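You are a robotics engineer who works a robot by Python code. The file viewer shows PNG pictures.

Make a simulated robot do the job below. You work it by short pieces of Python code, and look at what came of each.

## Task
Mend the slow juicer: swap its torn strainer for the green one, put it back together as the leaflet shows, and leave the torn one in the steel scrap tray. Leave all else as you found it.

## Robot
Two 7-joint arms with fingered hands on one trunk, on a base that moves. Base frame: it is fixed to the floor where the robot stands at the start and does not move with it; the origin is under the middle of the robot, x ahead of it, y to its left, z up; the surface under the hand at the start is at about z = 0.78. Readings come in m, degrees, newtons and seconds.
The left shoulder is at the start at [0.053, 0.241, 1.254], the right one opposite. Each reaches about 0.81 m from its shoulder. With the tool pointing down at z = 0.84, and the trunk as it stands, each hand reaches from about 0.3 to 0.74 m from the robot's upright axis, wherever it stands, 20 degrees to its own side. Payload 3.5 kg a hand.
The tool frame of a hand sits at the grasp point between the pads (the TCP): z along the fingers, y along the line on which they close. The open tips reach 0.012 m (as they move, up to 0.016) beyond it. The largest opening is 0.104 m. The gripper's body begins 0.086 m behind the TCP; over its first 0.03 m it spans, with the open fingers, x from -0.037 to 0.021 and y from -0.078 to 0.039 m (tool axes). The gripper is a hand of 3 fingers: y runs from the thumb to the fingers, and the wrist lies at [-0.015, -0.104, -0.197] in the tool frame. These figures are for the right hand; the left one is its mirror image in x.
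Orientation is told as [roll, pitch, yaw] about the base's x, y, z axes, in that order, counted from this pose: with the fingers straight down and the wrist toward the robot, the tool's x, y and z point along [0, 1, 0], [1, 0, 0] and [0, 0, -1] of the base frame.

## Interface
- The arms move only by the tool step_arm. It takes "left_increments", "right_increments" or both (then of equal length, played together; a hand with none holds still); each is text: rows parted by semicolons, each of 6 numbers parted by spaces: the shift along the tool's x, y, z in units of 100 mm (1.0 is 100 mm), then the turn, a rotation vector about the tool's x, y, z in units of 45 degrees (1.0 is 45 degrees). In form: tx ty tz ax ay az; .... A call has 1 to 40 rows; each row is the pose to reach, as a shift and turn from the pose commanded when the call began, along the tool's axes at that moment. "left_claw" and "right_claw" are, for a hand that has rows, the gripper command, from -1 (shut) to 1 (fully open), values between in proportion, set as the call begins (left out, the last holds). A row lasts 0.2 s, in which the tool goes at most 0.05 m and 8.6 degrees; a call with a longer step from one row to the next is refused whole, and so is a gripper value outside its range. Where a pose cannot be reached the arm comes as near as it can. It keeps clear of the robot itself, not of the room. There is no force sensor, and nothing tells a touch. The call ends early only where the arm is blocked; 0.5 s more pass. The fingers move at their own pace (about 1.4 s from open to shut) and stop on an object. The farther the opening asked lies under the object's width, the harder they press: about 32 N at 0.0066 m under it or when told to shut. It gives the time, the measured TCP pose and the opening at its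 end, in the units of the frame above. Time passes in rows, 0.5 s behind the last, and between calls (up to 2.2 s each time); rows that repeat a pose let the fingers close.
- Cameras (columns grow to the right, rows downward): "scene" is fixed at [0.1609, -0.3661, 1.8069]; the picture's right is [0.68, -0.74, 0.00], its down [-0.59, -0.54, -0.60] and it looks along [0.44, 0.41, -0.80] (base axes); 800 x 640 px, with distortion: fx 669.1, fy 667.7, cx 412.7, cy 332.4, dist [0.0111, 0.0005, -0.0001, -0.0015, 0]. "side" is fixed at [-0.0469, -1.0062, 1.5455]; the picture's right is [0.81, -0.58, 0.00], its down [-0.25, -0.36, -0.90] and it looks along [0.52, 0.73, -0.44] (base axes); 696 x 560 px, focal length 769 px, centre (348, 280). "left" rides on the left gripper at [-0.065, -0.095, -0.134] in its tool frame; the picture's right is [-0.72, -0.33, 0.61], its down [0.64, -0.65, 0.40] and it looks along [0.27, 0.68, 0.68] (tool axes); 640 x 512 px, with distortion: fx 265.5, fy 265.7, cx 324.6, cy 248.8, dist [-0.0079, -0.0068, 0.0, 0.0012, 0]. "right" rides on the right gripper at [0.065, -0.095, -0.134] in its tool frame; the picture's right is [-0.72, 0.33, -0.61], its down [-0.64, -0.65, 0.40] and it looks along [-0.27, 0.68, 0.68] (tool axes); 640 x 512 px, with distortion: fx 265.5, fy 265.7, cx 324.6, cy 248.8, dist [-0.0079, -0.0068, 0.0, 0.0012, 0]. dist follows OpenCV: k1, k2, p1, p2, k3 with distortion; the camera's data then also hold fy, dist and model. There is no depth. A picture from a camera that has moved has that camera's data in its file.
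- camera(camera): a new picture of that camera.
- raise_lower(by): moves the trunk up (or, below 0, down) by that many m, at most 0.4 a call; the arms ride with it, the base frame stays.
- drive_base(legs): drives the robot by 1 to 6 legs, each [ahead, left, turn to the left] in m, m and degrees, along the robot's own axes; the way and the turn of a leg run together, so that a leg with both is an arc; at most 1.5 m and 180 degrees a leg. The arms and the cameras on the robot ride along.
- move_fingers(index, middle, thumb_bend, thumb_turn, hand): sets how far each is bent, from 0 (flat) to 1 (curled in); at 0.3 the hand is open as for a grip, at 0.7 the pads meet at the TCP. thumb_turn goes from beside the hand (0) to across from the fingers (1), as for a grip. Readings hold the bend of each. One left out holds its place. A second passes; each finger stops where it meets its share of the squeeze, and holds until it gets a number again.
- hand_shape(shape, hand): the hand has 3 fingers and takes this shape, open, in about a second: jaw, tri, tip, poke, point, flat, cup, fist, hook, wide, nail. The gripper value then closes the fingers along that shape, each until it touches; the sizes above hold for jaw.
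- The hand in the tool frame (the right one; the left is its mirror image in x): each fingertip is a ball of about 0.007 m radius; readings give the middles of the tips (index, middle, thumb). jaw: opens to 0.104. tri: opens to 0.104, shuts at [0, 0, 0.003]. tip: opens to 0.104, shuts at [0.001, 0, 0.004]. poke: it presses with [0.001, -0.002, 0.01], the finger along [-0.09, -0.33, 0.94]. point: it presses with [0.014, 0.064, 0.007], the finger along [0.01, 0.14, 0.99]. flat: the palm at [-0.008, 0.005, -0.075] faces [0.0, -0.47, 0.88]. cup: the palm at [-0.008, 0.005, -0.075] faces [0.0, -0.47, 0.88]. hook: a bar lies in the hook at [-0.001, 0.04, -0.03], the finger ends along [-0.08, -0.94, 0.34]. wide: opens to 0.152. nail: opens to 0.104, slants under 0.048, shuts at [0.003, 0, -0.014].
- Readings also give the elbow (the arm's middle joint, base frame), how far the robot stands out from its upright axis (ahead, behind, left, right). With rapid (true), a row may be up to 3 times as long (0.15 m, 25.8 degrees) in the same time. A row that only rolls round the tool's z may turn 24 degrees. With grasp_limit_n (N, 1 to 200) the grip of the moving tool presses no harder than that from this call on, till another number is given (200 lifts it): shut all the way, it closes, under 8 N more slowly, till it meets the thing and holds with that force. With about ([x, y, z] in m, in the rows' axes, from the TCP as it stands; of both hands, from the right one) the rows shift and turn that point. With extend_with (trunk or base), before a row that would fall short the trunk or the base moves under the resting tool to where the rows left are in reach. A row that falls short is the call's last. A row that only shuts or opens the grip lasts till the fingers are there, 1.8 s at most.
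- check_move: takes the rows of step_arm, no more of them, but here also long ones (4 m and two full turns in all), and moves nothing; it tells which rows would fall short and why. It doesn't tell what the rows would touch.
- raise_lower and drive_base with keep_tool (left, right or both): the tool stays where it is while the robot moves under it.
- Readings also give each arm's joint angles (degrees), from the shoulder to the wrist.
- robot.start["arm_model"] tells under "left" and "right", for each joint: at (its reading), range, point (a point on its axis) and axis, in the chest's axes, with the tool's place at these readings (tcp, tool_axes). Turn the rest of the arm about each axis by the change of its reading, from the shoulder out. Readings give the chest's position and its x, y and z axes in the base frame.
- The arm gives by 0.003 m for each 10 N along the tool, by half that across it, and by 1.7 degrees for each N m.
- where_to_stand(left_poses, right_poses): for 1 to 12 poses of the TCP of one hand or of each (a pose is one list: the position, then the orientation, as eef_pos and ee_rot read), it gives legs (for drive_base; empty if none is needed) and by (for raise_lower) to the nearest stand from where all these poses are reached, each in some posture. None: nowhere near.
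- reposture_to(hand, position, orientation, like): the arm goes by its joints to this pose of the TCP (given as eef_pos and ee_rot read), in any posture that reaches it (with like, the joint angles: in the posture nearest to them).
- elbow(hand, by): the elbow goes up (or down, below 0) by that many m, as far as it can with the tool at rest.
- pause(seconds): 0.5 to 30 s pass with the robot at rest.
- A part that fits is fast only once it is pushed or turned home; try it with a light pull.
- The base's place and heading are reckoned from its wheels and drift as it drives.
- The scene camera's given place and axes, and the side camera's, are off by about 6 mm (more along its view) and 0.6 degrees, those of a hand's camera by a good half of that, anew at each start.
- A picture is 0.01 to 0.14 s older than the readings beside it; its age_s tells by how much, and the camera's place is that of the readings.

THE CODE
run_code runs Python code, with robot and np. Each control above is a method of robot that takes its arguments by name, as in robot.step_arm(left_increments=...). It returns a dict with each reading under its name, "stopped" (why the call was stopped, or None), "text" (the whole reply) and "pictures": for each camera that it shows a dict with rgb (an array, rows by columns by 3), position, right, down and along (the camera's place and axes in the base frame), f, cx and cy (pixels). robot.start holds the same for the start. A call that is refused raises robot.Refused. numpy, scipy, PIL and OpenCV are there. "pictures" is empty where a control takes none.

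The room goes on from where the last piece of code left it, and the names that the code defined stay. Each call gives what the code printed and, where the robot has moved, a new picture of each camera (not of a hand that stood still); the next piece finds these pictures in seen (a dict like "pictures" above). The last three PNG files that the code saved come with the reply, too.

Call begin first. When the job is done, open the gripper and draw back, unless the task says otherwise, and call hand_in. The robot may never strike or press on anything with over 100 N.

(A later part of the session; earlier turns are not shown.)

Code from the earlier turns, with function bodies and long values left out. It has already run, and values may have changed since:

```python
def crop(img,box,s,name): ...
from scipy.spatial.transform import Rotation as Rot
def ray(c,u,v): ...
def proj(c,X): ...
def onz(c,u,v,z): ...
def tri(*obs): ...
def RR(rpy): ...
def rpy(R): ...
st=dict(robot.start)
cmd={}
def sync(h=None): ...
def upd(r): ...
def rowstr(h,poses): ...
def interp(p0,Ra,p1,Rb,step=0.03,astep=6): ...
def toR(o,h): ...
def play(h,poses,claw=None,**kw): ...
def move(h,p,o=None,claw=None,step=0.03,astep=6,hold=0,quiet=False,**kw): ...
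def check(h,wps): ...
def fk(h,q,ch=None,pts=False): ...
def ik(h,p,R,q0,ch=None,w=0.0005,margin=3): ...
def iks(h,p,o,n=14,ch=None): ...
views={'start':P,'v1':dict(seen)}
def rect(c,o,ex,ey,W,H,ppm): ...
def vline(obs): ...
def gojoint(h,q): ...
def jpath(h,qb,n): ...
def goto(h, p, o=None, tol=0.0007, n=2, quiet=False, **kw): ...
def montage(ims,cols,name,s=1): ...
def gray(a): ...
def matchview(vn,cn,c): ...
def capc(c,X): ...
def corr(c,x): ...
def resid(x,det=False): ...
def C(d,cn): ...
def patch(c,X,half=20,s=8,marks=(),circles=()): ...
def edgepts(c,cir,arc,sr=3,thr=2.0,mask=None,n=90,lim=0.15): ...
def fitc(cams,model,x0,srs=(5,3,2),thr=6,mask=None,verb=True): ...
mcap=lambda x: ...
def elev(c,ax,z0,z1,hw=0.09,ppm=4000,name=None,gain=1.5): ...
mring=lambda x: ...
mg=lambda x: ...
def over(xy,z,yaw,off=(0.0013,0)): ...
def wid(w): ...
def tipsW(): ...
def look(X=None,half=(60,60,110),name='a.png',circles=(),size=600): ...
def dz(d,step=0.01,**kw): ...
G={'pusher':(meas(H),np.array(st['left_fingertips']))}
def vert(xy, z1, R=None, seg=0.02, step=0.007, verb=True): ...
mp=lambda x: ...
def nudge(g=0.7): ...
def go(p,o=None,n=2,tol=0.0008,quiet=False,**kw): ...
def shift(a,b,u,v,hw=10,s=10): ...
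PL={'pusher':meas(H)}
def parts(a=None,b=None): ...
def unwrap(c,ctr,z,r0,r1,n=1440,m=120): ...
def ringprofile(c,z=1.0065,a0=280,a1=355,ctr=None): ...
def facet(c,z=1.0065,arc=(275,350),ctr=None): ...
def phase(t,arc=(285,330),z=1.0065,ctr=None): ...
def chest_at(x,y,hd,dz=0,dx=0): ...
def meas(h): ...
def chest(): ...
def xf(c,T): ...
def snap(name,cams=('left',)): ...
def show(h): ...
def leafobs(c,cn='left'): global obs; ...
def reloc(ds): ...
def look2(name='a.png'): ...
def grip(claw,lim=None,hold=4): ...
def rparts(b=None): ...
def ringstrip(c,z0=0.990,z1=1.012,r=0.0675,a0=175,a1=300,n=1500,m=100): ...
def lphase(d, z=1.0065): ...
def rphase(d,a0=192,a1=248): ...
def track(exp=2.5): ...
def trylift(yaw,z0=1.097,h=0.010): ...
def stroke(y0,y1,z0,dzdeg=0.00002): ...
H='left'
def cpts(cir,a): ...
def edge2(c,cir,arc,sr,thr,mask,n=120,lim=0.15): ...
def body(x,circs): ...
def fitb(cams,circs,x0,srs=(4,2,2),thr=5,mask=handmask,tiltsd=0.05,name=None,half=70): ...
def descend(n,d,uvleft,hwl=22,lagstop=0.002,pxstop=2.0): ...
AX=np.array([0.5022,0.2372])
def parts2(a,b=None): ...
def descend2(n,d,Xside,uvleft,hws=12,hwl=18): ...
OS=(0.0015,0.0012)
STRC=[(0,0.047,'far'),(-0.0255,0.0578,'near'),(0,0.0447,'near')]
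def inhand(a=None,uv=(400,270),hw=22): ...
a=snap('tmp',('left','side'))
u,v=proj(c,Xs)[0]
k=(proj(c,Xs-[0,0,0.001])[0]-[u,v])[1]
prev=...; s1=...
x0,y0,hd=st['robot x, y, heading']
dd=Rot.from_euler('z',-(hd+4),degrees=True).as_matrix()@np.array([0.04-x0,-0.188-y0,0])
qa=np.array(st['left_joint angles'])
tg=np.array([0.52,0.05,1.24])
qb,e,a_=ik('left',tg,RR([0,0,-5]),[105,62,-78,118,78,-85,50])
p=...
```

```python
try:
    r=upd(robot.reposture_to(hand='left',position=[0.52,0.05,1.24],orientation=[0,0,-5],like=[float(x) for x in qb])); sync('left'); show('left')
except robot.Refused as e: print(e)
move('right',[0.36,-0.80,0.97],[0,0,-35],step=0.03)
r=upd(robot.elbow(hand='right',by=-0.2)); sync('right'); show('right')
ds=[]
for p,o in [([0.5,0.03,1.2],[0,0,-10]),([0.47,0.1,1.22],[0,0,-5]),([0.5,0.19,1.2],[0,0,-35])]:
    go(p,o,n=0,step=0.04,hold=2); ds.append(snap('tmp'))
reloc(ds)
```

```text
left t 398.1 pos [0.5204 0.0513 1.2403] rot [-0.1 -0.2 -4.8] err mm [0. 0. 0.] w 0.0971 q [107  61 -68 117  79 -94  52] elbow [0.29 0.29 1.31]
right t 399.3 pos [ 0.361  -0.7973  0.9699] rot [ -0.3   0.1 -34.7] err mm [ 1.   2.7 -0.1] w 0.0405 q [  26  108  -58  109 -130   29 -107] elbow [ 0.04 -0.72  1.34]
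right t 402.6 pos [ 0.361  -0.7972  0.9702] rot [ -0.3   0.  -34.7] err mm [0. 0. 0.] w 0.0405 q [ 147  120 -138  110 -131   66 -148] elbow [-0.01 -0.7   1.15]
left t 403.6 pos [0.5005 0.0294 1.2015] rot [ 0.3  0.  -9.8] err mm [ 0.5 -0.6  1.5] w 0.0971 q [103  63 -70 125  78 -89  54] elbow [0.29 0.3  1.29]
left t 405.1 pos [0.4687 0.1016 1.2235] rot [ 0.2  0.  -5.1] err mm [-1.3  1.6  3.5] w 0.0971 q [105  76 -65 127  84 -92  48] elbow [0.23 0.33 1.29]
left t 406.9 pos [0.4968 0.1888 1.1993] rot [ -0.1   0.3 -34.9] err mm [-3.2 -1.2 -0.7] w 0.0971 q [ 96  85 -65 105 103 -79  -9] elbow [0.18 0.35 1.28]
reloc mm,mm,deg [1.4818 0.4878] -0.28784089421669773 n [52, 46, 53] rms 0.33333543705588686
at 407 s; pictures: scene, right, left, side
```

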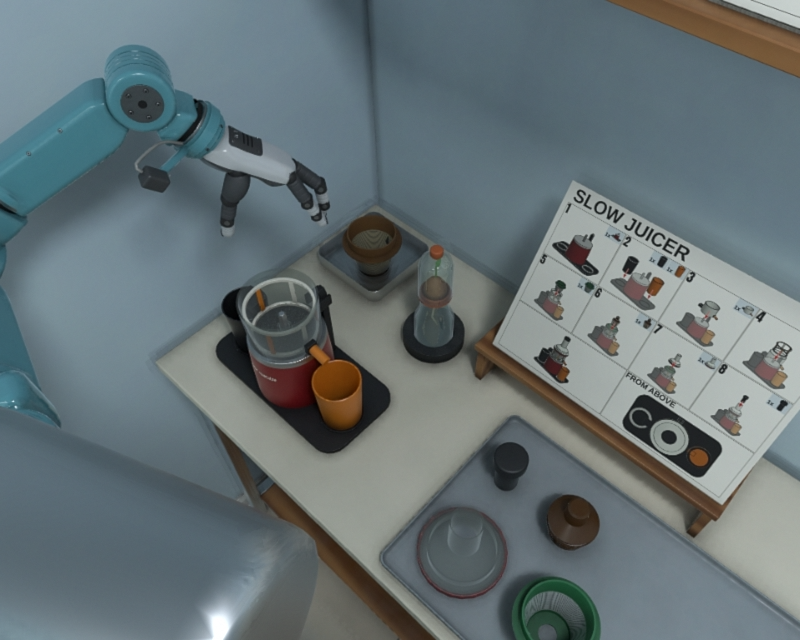

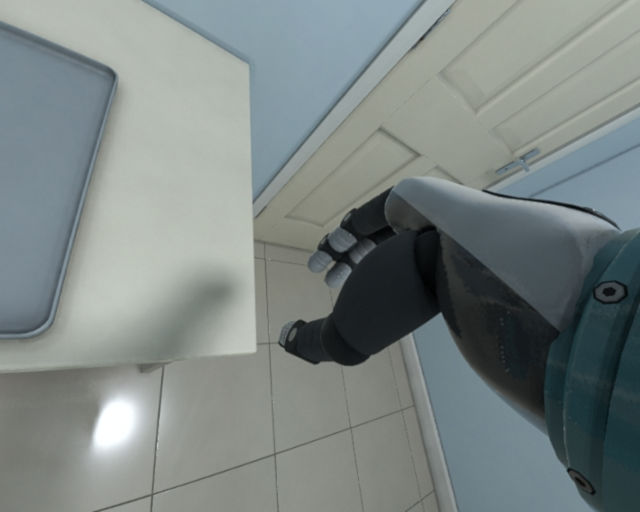

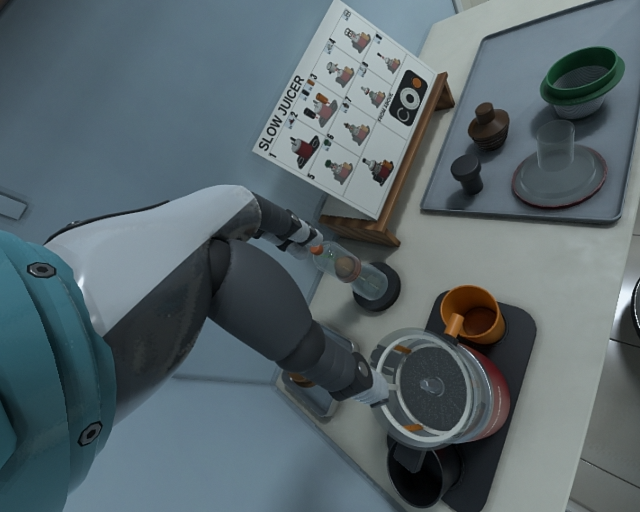

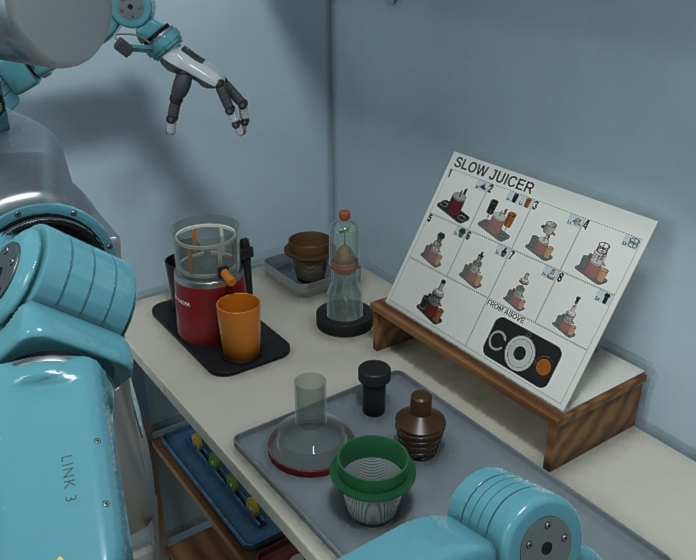

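```python
import inspect
print(STRC, G, PL)
show('left')
d=snap('resume',('scene','side','left'))
from PIL import Image
Image.fromarray(d['scene']['rgb']).save('a.png');Image.fromarray(d['side']['rgb']).save('b.png');Image.fromarray(d['left']['rgb']).save('c.png')
```

```text
[(0, 0.047, 'far'), (-0.0255, 0.0578, 'near'), (0, 0.0447, 'near')] {'pusher': ((array([0.5026, 0.2363, 1.1309]), array([[ 0.    ,  1.    , -0.0017],
       [ 1.    , -0.    ,  0.0017],
       [ 0.0017, -0.0017, -1.    ]])), array([[-0.0066,  0.0282,  0.0046],
       [ 0.0103,  0.0279,  0.0036],
       [ 0.0008, -0.0319,  0.0031]])), 'lid': ((array([0.5038, 0.2334, 1.0976]), array([[ 0.0017,  1.    , -0.0017],
       [ 1.    , -0.0017,  0.    ],
       [ 0.    , -0.0017, -1.    ]])), array([[-0.006 ,  0.0249,  0.0046],
       [ 0.0098,  0.0247,  0.0041],
       [-0.0016, -0.031 ,  0.0028]])), 'auger': ((array([0.5047, 0.2361, 1.0293]), array([[ 0.0051,  1.    ,  0.0018],
       [ 1.    , -0.0051,  0.0035],
       [ 0.0035,  0.0017, -1.    ]])), array([[-0.006 ,  0.0202,  0.0035],
       [ 0.0114,  0.0194,  0.0042],
       [ 0.0001, -0.021 ,  0.0031]])), 'brown': ((array([0.5018, 0.2364, 1.016 ]), array([[-0.0019,  1.    ,  0.0018],
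       [ 1.    ,  0.0019, -0.0035],
       [-0.0035,  0.0017, -1.    ]])), array([[-0.0067,  0.0537,  0.0039],
       [ 0.0115,  0.0528,  0.0052],
       [ 0.0008, -0.0515,  0.003 ]]))} {'pusher': (array([ 0.5976, -0.1653,  0.8625]), array([[ 0.4258,  0.9048,  0.0055],
       [ 0.9048, -0.4258, -0.0007],
       [ 0.0017,  0.0052, -1.    ]])), 'lid': (array([ 0.4628, -0.1899,  0.8866]), array([[ 0.3424,  0.9396,  0.0016],
       [ 0.9396, -0.3424, -0.0006],
       [ 0.    ,  0.0017, -1.    ]])), 'auger': (array([ 0.5917, -0.2894,  0.8768]), array([[ 0.4984,  0.867 , -0.0022],
       [ 0.867 , -0.4984,  0.0033],
       [ 0.0017, -0.0035, -1.    ]]))}
left t 406.9 pos [0.4988 0.1893 1.1993] rot [ -0.1   0.3 -35.2] err mm [-3.2 -1.2 -0.7] w 0.0971 q [ 96  85 -65 105 103 -79  -9] elbow [0.18 0.35 1.28]
at 410 s; pictures: a.png, b.png, c.png
```

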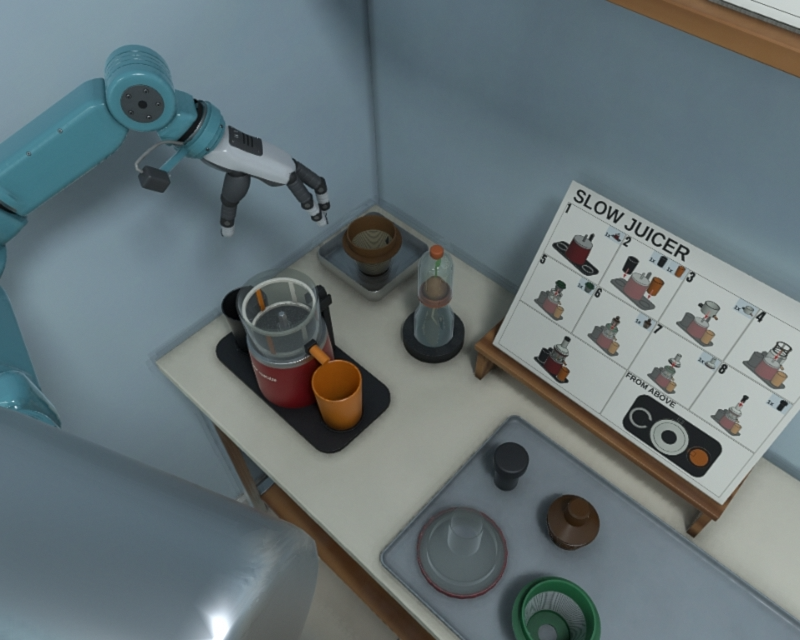

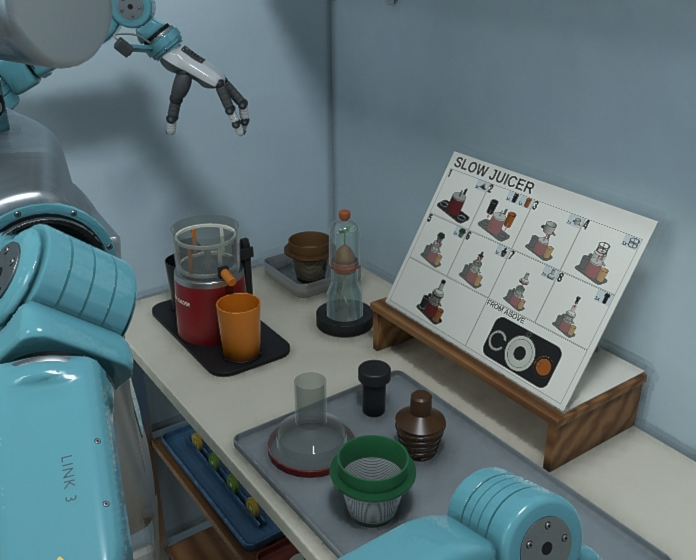

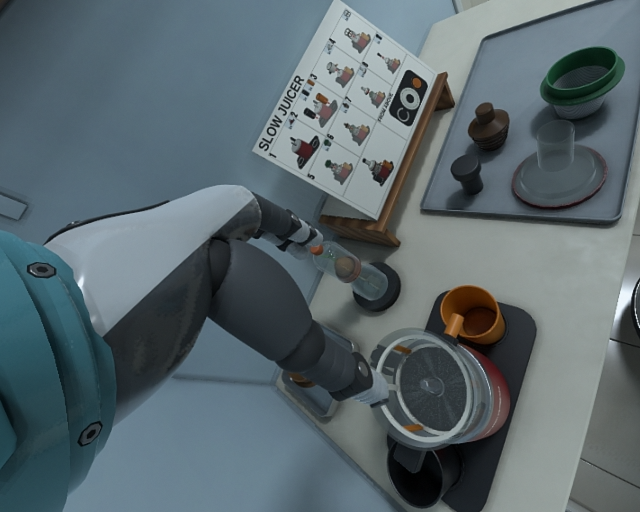

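```python
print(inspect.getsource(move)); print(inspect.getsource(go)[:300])
GS=np.array([0.453,-0.3507])
p1,R1=over(GS,1.06,-40,(0.0015,-0.0005)); p2,R2=over(GS,0.868,-40,(0.0015,-0.0005))
check('left',[((0.47,-0.05,1.16),(0,0,-38)),(p1,R1),(p2,R2)])
```

```text
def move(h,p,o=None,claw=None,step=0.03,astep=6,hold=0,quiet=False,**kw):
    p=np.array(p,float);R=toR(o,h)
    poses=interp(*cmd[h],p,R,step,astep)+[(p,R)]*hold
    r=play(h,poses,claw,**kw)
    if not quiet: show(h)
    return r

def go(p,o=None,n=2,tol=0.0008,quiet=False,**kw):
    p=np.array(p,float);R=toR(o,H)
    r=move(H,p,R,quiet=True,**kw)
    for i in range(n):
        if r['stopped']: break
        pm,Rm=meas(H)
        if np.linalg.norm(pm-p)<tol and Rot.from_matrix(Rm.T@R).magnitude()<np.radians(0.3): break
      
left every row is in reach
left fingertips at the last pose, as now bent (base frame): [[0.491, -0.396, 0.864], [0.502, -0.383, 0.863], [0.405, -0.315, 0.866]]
at 412 s; pictures: scene, side
```

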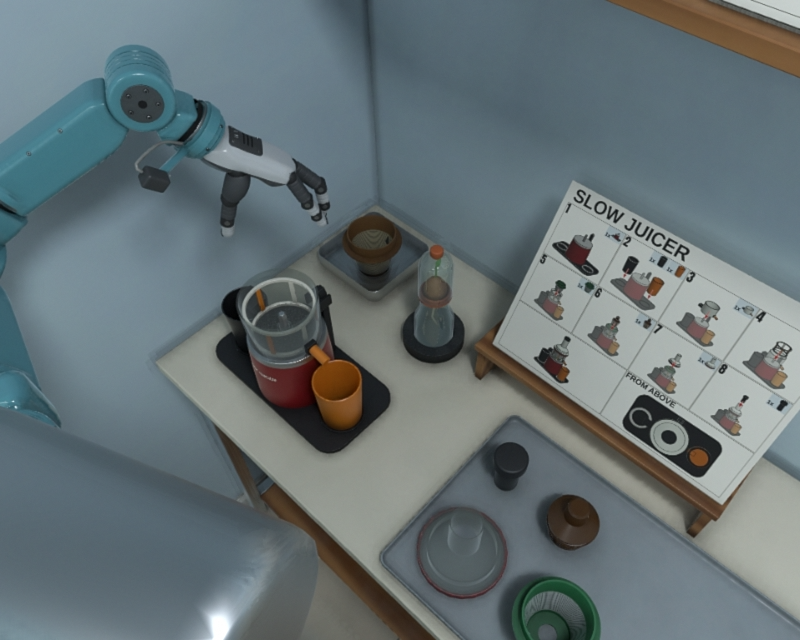

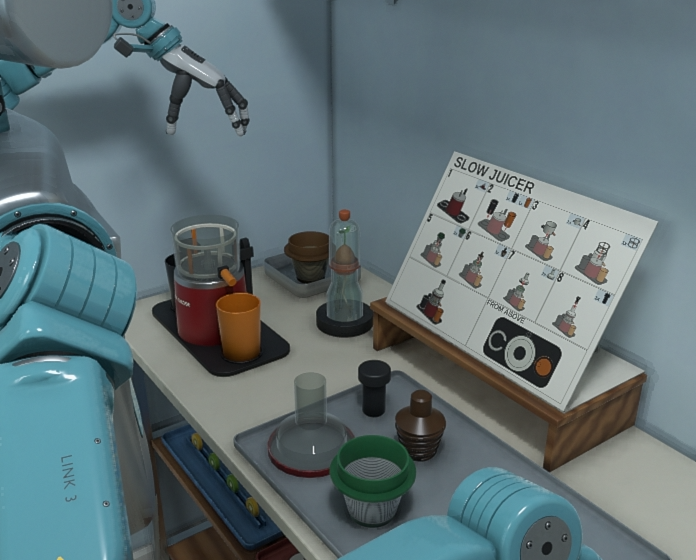

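```python
move('left',(0.47,-0.05,1.16),(0,0,-38),claw=1)
go(p1,R1)
p,R=over(GS,0.96,-40,(0.0015,-0.0005)); go(p,R)
d=snap('green0',('left','scene','side'))
x=fitb([C(d,'left'),C(d,'side'),C(d,'scene')],STRC,[GS[0],GS[1],0.8787],name='a.png')
x=fitb([C(d,'left')],STRC,[GS[0],GS[1],0.8787])
```

```text
left t 416.0 pos [ 0.4689 -0.051   1.1594] rot [  0.    0.5 -37.9] err mm [-1.1 -1.  -0.6] w 0.0971 q [ 97  58 -72 129  81 -76  39] elbow [0.31 0.28 1.28]
left t 419.5 pos [ 0.4522 -0.3517  1.0597] rot [ -0.1   0.2 -40.1] err mm [-0.2  0.5 -0.3] w 0.0971 q [ 91   1 -87  98  53 -76  64] elbow [0.41 0.   1.24]
left t 421.5 pos [ 0.452  -0.3523  0.9606] rot [ -0.1   0.2 -40.1] err mm [-0.4 -0.1  0.6] w 0.0971 q [ 81   1 -96  95  42 -68  67] elbow [0.4  0.   1.19]
fit [ 0.4515 -0.3503  0.8787] tilt about x,y [ 1.2 -1.2] n 307 med 0.52
fit [ 0.4507 -0.3498  0.8808] tilt about x,y [ 0.7 -0.1] n 105 med 0.24
at 422 s; pictures: scene, left, side, a.png
```

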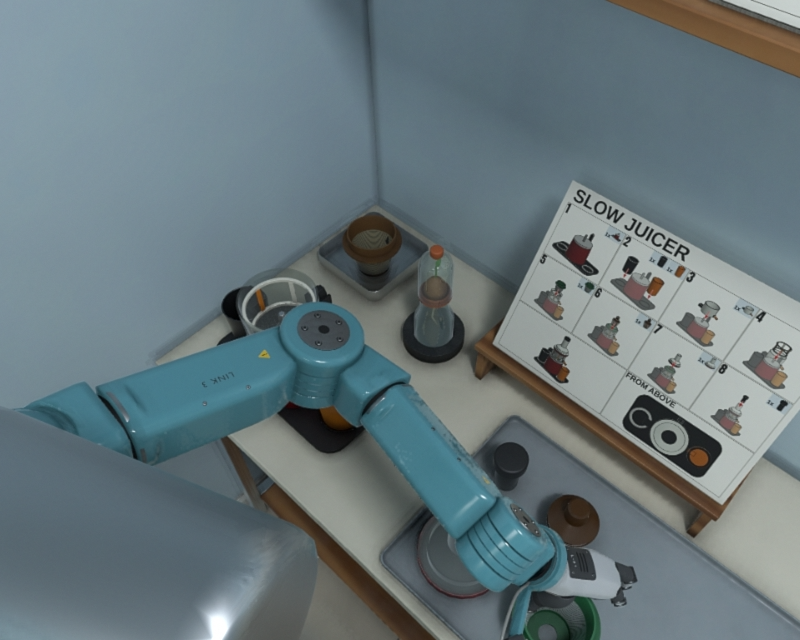

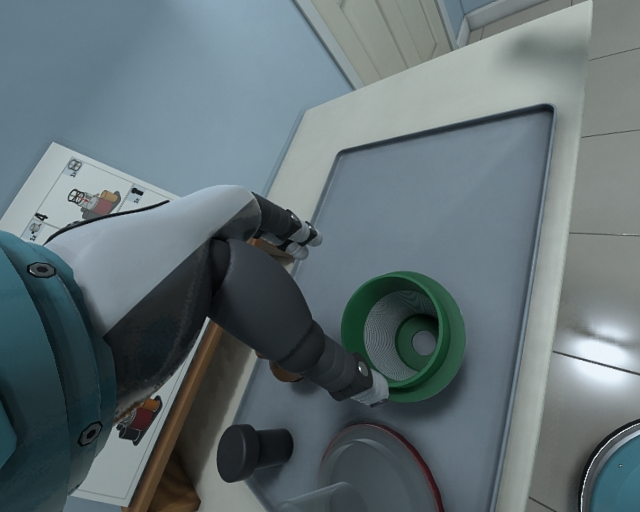

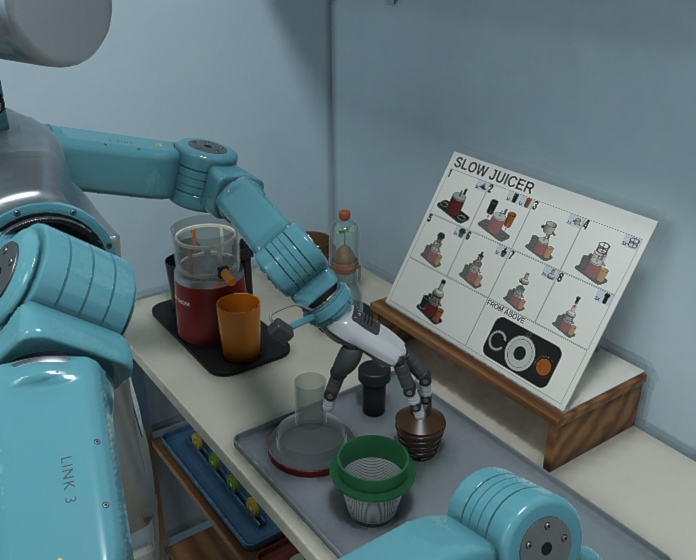

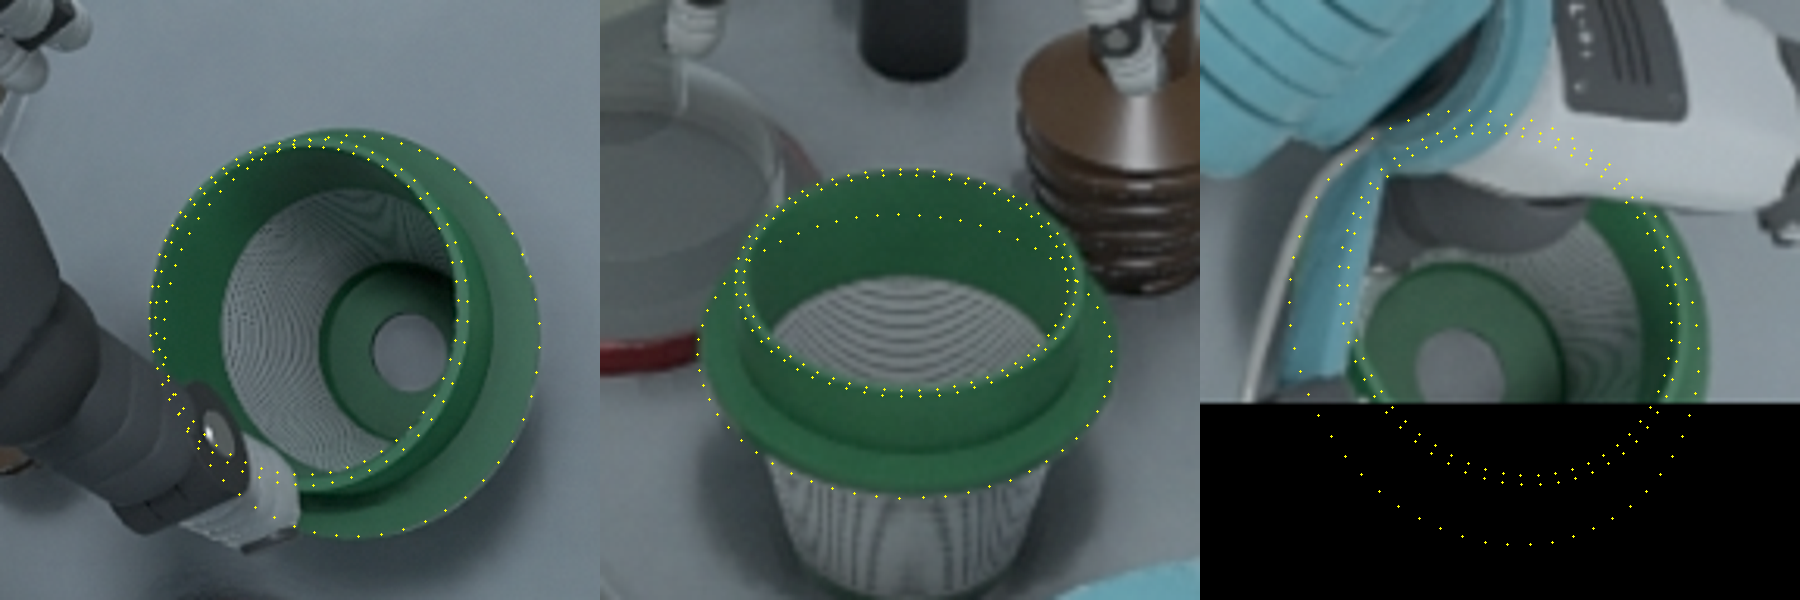

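```python
GS=np.array([0.4513,-0.3502])
p,R=over(GS,0.90,-40,(0.0015,-0.0005)); go(p,R,step=0.02)
d=snap('green1',('left','side'))
x=fitb([C(d,'left'),C(d,'side')],STRC,[GS[0],GS[1],0.8787],name='b.png')
x=fitb([C(d,'left')],STRC,[GS[0],GS[1],0.8787])
print(tipsW())
```

```text
left t 426.8 pos [ 0.4499 -0.3523  0.9009] rot [ -0.2  -0.4 -40.2] err mm [-0.8 -0.6  0.9] w 0.0971 q [  74    0 -101   90   34  -63   69] elbow [ 0.39 -0.    1.15]
fit [ 0.4526 -0.3507  0.8787] tilt about x,y [ 0.9 -1.3] n 244 med 0.38
fit [ 0.4517 -0.35    0.8802] tilt about x,y [ 0.2 -0.6] n 90 med 0.25
[[ 0.4909 -0.3947  0.8982]
 [ 0.5017 -0.3821  0.8974]
 [ 0.4049 -0.3136  0.8998]]
at 427 s; pictures: scene, left, side, b.png
```

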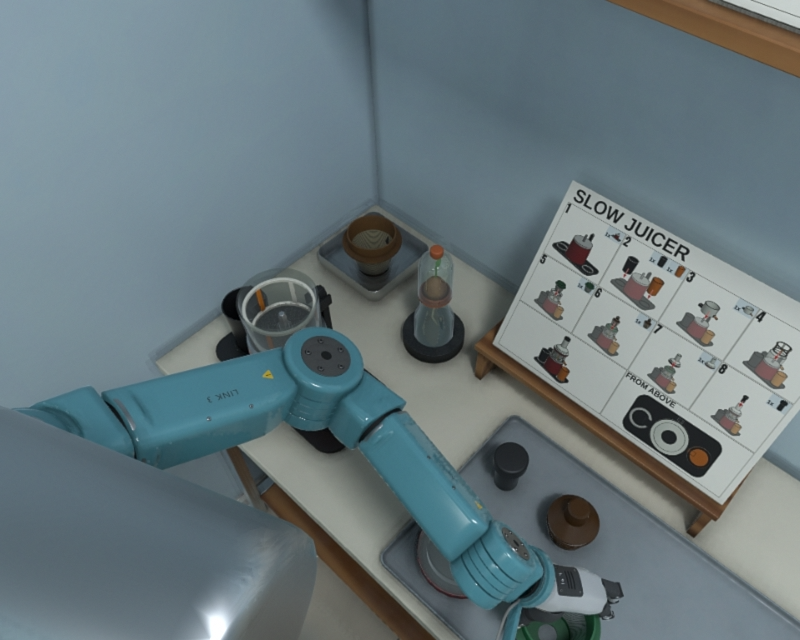

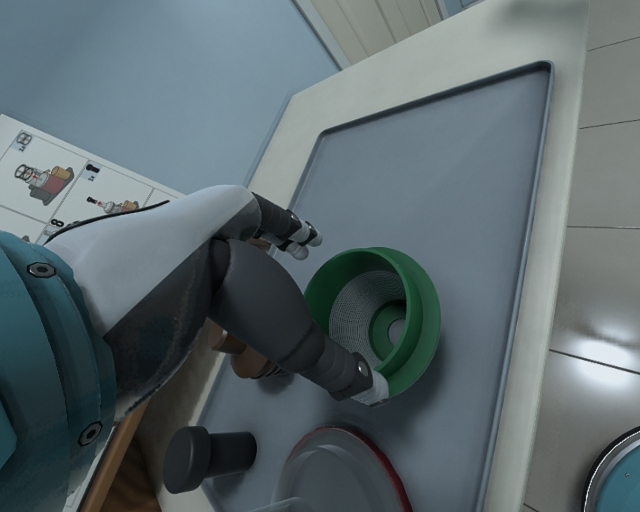

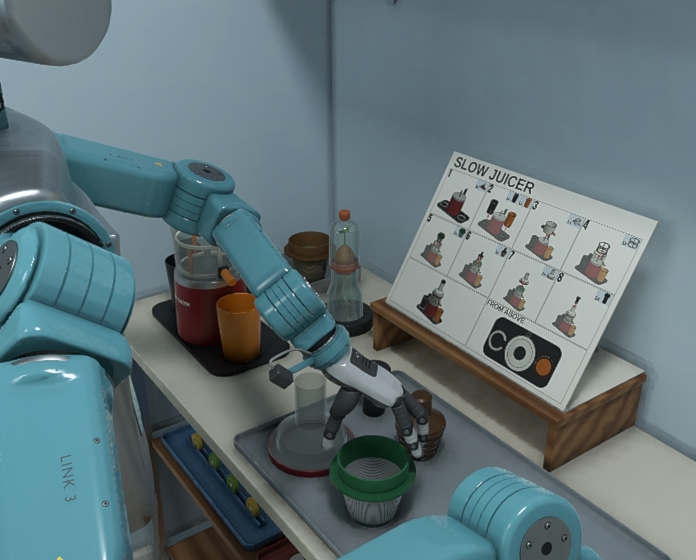

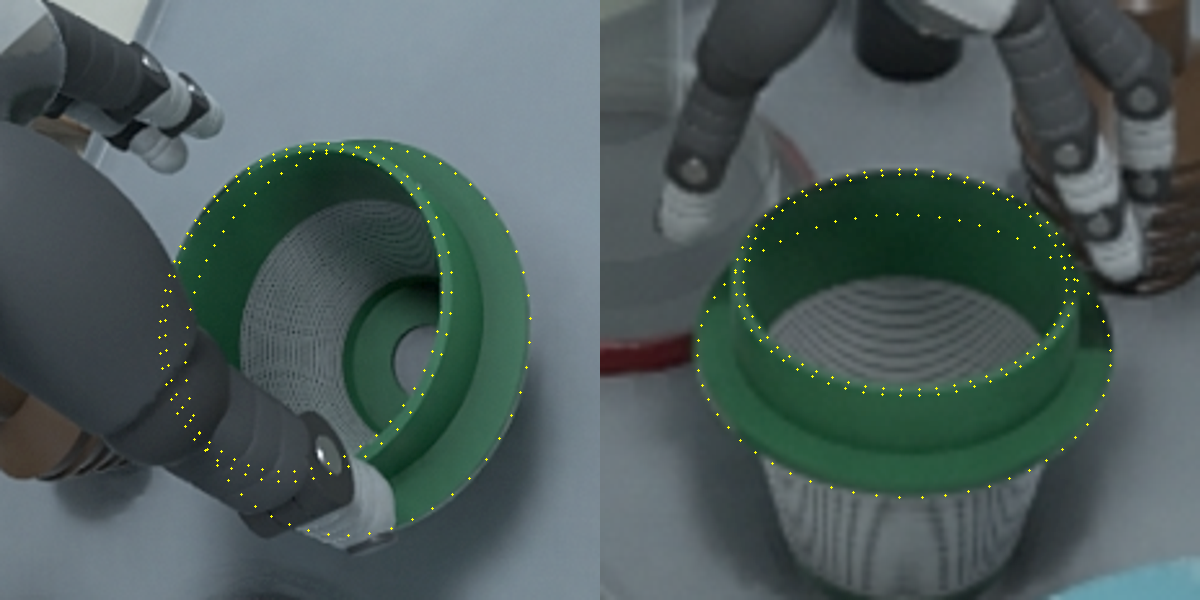

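```python
GS=np.array([0.452,-0.3503])
p,R=over(GS,0.886,-40,(0.0015,-0.0005)); go(p,R,step=0.008)
p,R=over(GS,0.8730,-40,(0.0015,-0.0005)); go(p,R,step=0.005)
a=snap('green2',('left','side'))
x=fitb([C(a,'left'),C(a,'side')],STRC,[GS[0],GS[1],0.8787])
grip(wid(0.08),16,6)
b=snap('green3',('left','side'))
x=fitb([C(b,'left'),C(b,'side')],STRC,[GS[0],GS[1],0.8787],name='b.png')
pm,Rm=meas('left'); print('in tool',Rm.T@(x[:3]-pm))
```

```text
left t 431.3 pos [ 0.4505 -0.3514  0.8873] rot [  0.2  -0.2 -39.9] err mm [-0.9  0.4  1.3] w 0.0971 q [  74   -1 -102   88   34  -61   70] elbow [ 0.39 -0.    1.15]
left t 433.1 pos [ 0.4515 -0.3518  0.8736] rot [  0.1   0.  -40.1] err mm [0.1 0.  0.6] w 0.0971 q [  72   -1 -103   86   33  -60   70] elbow [ 0.38 -0.    1.15]
fit [ 0.4519 -0.3493  0.8781] tilt about x,y [ 0.3 -1.5] n 215 med 0.47
left w 0.0899 [[-0.0062, 0.0531, 0.0038], [0.0112, 0.0532, 0.0037], [0.0001, -0.0512, 0.0029]] [ 0.451  -0.3515  0.8735] [  0.1  -0.1 -40.1]
fit [ 0.4531 -0.3496  0.8782] tilt about x,y [ 0.4 -1.5] n 213 med 0.48
in tool [ 0.0028  0.0004 -0.0047]
at 436 s; pictures: scene, left, side, b.png
```

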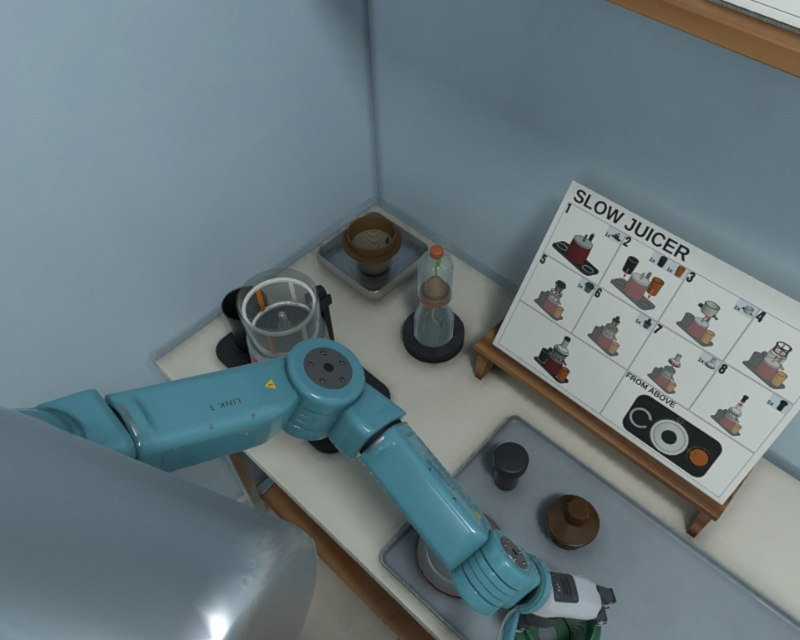

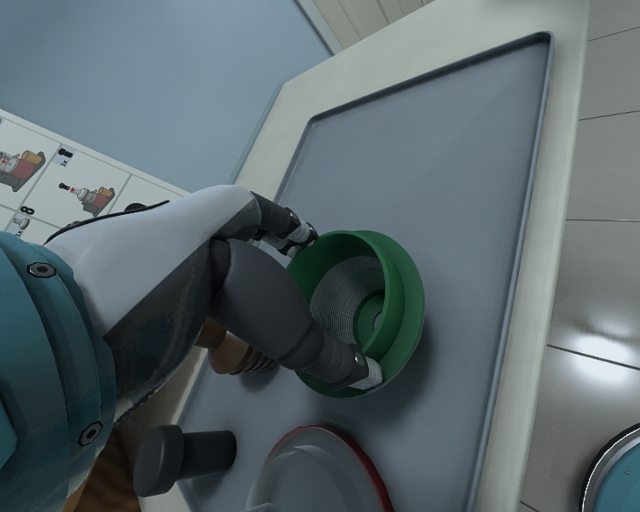

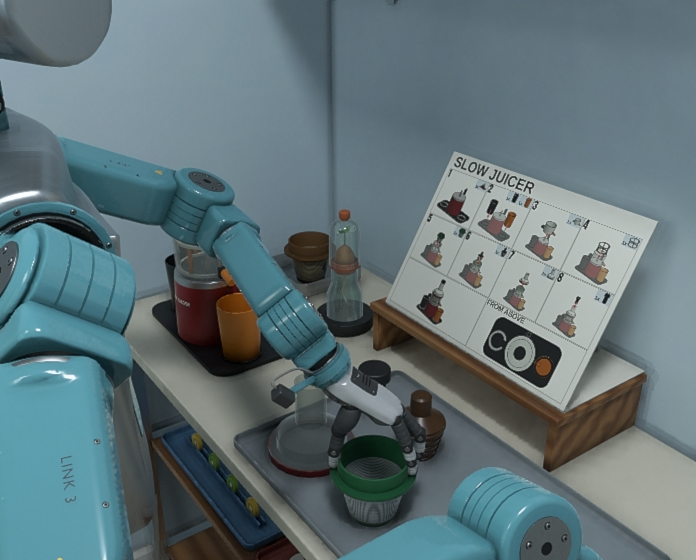

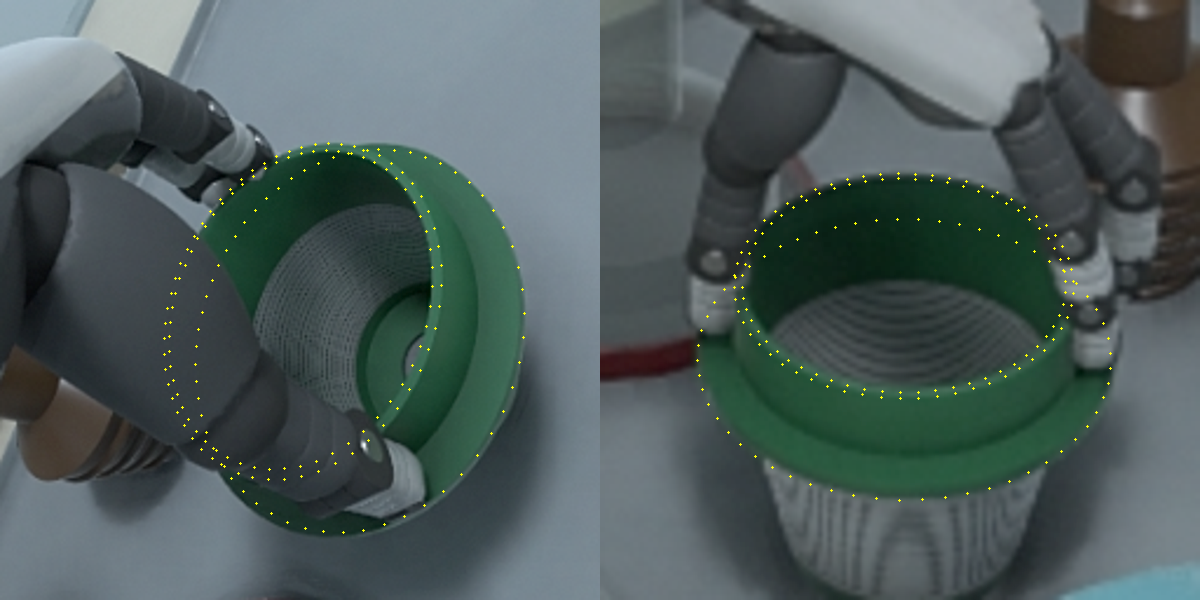

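```python
def inhand(d,circs=STRC,x0=(0.002,0.001,-0.005),cams=('left',),name=None):
    pm,Rm=d['pose']; X=pm+Rm@np.array(x0)
    x=fitb([C(d,c) for c in cams],circs,X,name=name); o=Rm.T@(x[:3]-pm); print('  in tool mm',np.round(o*1000,1),'hand rpy',np.round(rpy(Rm),1)); return x,o
inhand(b)
move('left',cmd['left'][0]+[0,0,0.02],step=0.006)
c=snap('green4',('left','side')); inhand(c); print(shift(b['left']['rgb'],c['left']['rgb'],385,300,25), st['left_fingertips'])
move('left',cmd['left'][0]+[0,0,0.08],step=0.015)
c=snap('green5',('left','side')); inhand(c,name='b.png'); print(shift(b['left']['rgb'],c['left']['rgb'],385,300,25), st['left_fingertips'])
```

```text
fit [ 0.4516 -0.3486  0.8805] tilt about x,y [ 0.4 -1.4] n 65 med 0.24
  in tool mm [ 2.6 -1.4 -7. ] hand rpy [  0.1  -0.1 -40.1]
left t 437.2 pos [ 0.4519 -0.3524  0.8914] rot [  0.1  -0.1 -40.1] err mm [ 0.5 -0.6 -1.6] w 0.0882 q [  74   -1 -101   88   34  -62   70] elbow [ 0.39 -0.    1.15]
fit [ 0.4513 -0.3499  0.9021] tilt about x,y [ 0.4 -1.3] n 63 med 0.23
  in tool mm [  1.6  -2.  -10.7] hand rpy [  0.1  -0.1 -40.1]
[0.2885 0.4168] [[-0.0062, 0.0531, 0.0038], [0.0112, 0.0532, 0.0037], [-0.002, -0.0514, 0.0026]]
left t 438.8 pos [ 0.4518 -0.3531  0.9716] rot [  0.1   0.  -40.1] err mm [ 0.4 -1.3 -1.4] w 0.0894 q [ 82   1 -95  96  43 -70  68] elbow [0.41 0.01 1.2 ]
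fit [ 0.4533 -0.3503  0.9812] tilt about x,y [-0.3 -1.2] n 65 med 0.22
  in tool mm [ 3.2 -0.6 -9.6] hand rpy [  0.1   0.  -40.1]
[ 0.0632 -0.0907] [[-0.0062, 0.0531, 0.0038], [0.0112, 0.0532, 0.0037], [-0.0004, -0.0511, 0.0028]]
at 439 s; pictures: scene, left, side, b.png
```

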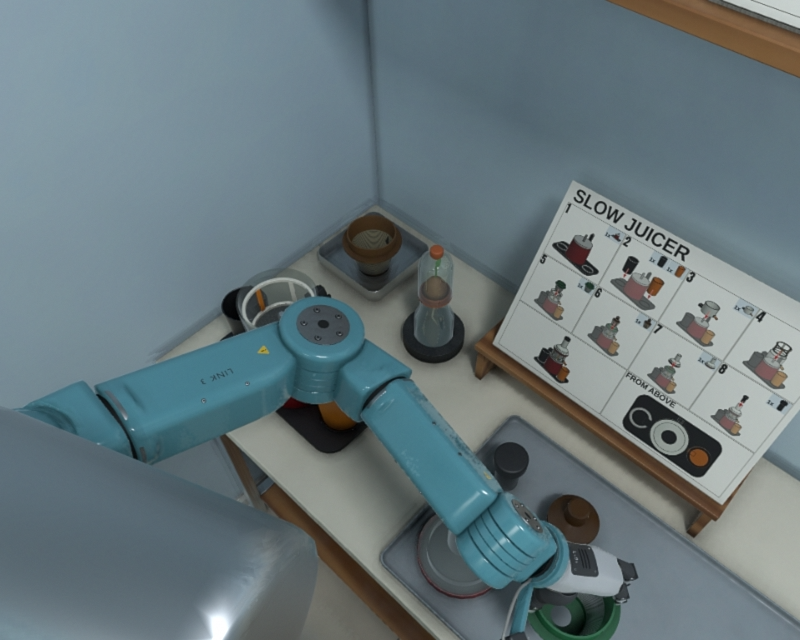

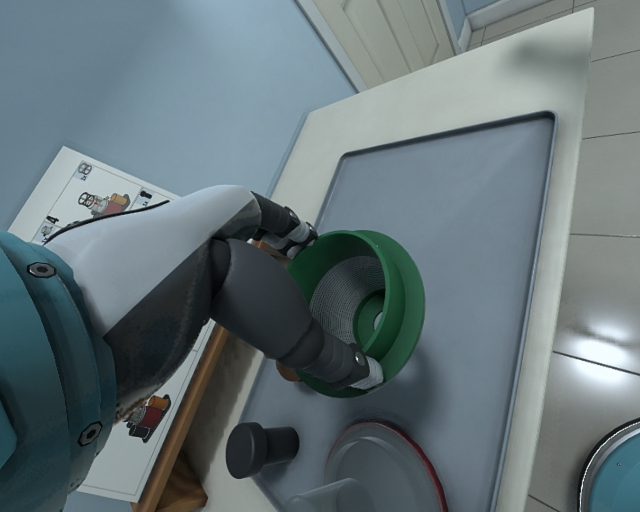

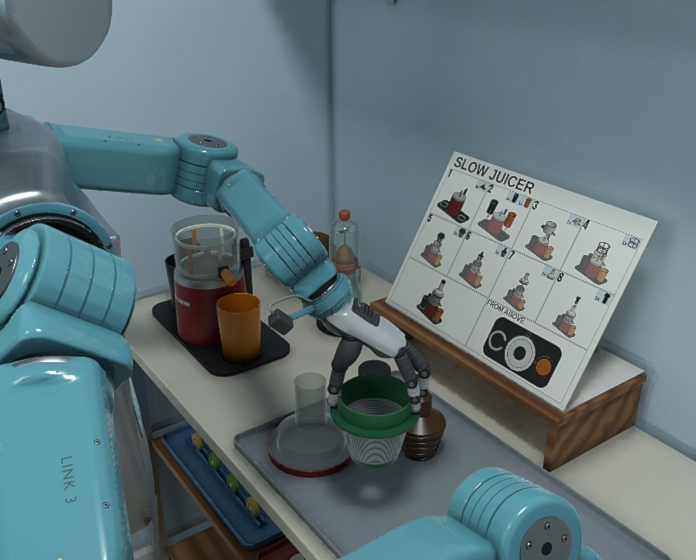

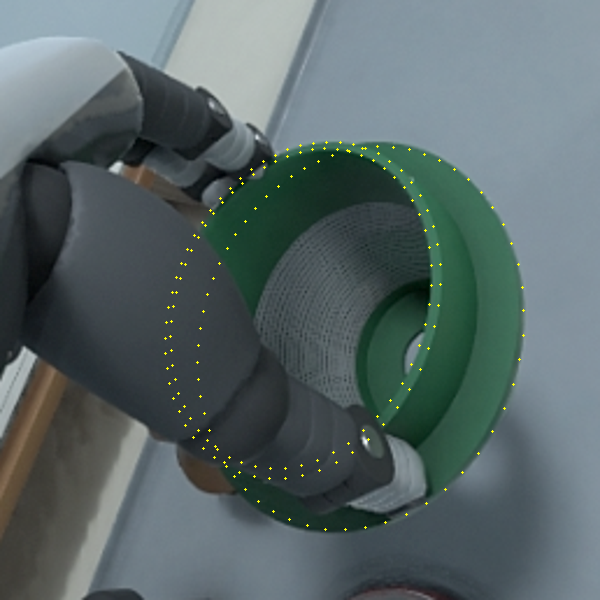

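```python
move('left',(0.452,-0.33,1.10),(0,0,-40),step=0.02)
move('left',(0.47,-0.05,1.16),(0,0,-25),step=0.025)
p,R=over(AX,1.15,0,OS); go(p,R,step=0.025)
p,R=over(AX,1.125,0,OS); go(p,R,step=0.01)
c=snap('green6',('left','side','scene')); print(shift(b['left']['rgb'],c['left']['rgb'],385,300,25), st['left_fingertips'])
inhand(c,cams=('left','side','scene'),name='b.png')
```

```text
left t 440.8 pos [ 0.4523 -0.3301  1.1021] rot [  0.1   0.  -40.1] err mm [ 0.3 -0.1  2.1] w 0.0894 q [ 96   5 -84 103  59 -79  64] elbow [0.42 0.02 1.27]
left t 443.7 pos [ 0.4741 -0.0527  1.16  ] rot [ -0.1   0.1 -25.1] err mm [ 4.1 -2.7  0. ] w 0.0897 q [ 97  55 -72 131  74 -83  55] elbow [0.32 0.27 1.28]
left t 447.5 pos [0.5007 0.2357 1.1498] rot [ 0.   0.2 -0.1] err mm [-0.3 -0.  -0.2] w 0.088 q [ 88  93 -67 116  80 -72  28] elbow [0.14 0.35 1.27]
left t 449.6 pos [0.5028 0.2361 1.1242] rot [ 0.1  0.2 -0.1] err mm [ 1.8  0.4 -0.8] w 0.0879 q [ 85  94 -69 117  78 -67  30] elbow [0.14 0.35 1.27]
[-1.6595  9.2481] [[-0.0056, 0.0522, 0.004], [0.0104, 0.052, 0.0049], [0.0001, -0.0507, 0.0026]]
fit [0.5036 0.2387 1.1312] tilt about x,y [-0.9 -0.1] n 302 med 0.28
  in tool mm [ 2.6  0.8 -7. ] hand rpy [ 0.1  0.2 -0.1]
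at 450 s; pictures: scene, left, side, b.png
```

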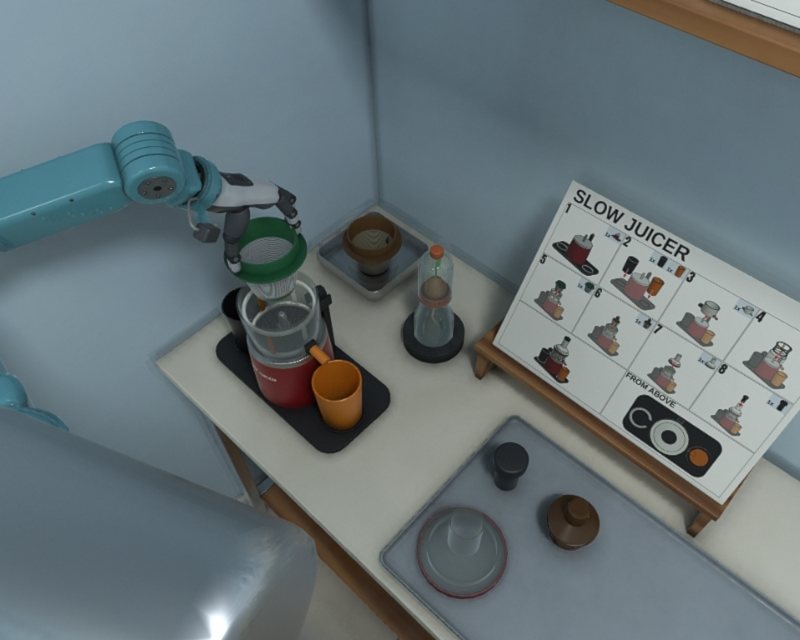

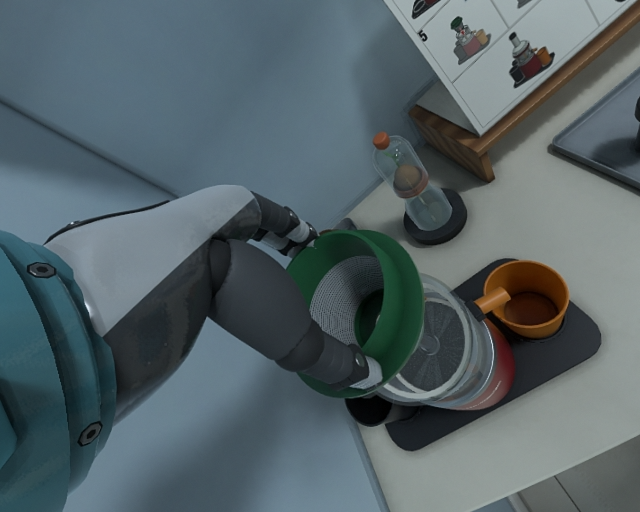

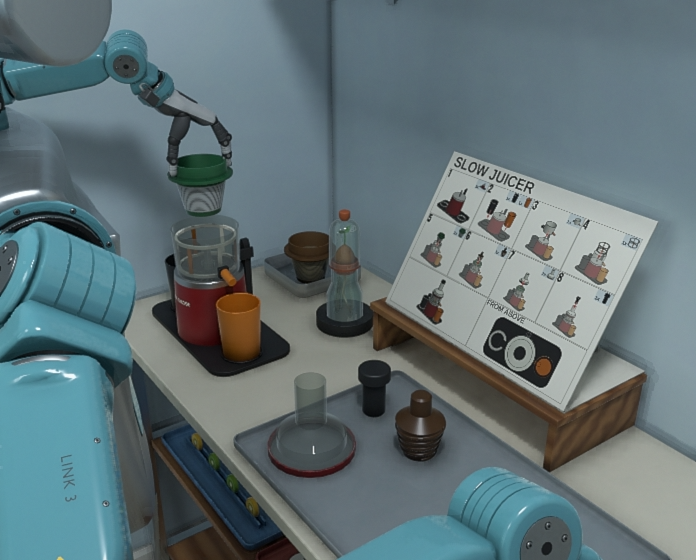

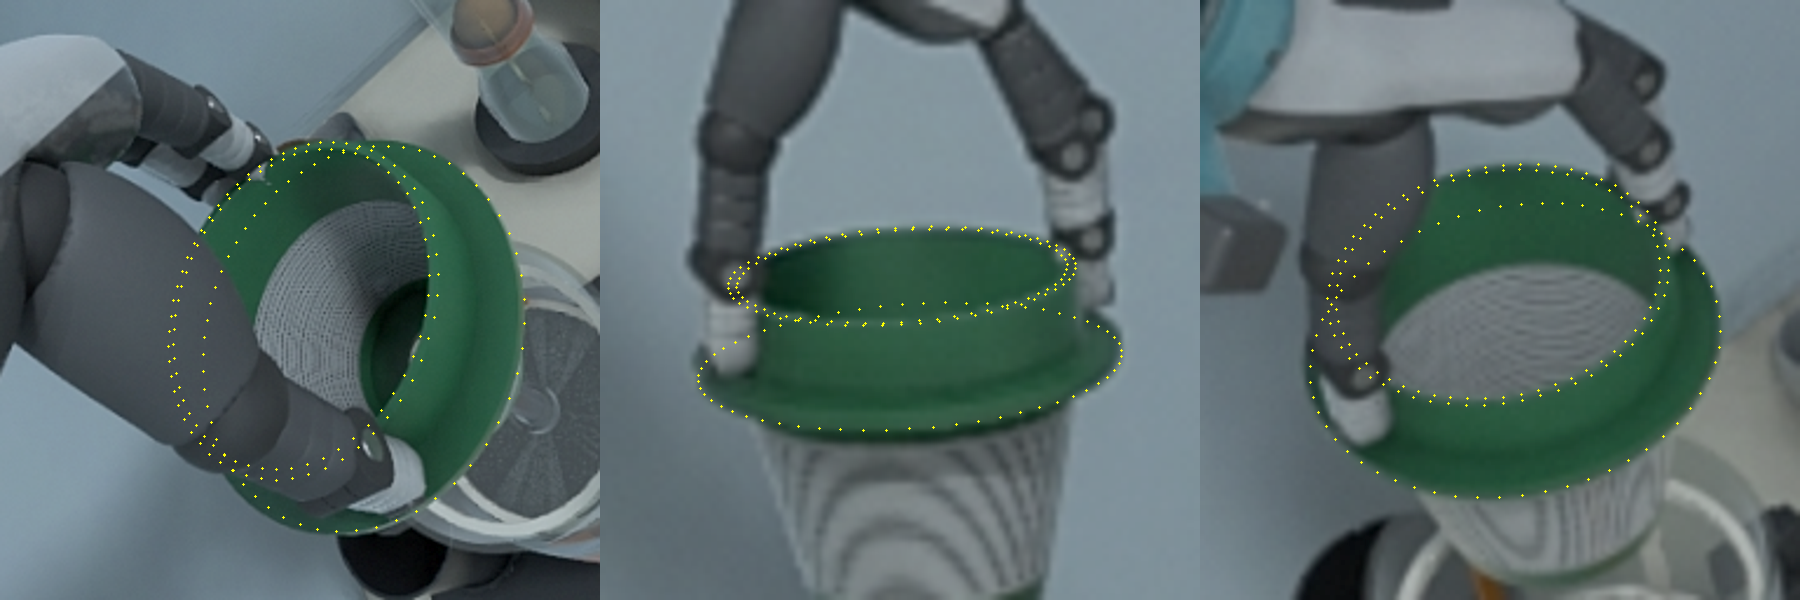

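```python
OG=(0.0023,0.001)
p,R=over(AX,1.07,0,OG); go(p,R,step=0.01)
c=snap('green7',('left','side','scene')); inhand(c,cams=('left','side','scene'))
p,R=over(AX,1.04,0,OG); go(p,R,step=0.006)
c=snap('green8',('left','side','scene')); inhand(c,cams=('left','side','scene'),name='b.png'); print(st['left_fingertips']); parts2(views['resume']) if False else None
look((AX[0],AX[1],1.0),half=(55,70,120))
```

```text
left t 452.1 pos [0.5019 0.2357 1.0712] rot [ 0.4 -0.2 -0.1] err mm [0.7 0.8 1.2] w 0.088 q [ 79  95 -75 118  71 -57  34] elbow [0.14 0.35 1.27]
fit [0.5043 0.2392 1.0758] tilt about x,y [-1.1 -0.3] n 306 med 0.44
  in tool mm [ 3.6  2.4 -4.5] hand rpy [ 0.4 -0.2 -0.1]
left t 454.4 pos [0.5012 0.2354 1.0398] rot [-0.3 -0.2 -0.1] err mm [ 0.   0.5 -0.2] w 0.088 q [ 76  95 -78 118  68 -51  36] elbow [0.14 0.35 1.27]
fit [0.5028 0.2379 1.0472] tilt about x,y [-1.1 -0.2] n 321 med 0.48
  in tool mm [ 2.5  1.6 -7.4] hand rpy [-0.3 -0.2 -0.1]
[[-0.0056, 0.0522, 0.004], [0.0104, 0.052, 0.0049], [0.0001, -0.0507, 0.0026]]
at 454 s; pictures: scene, left, side, b.png, a.png
```

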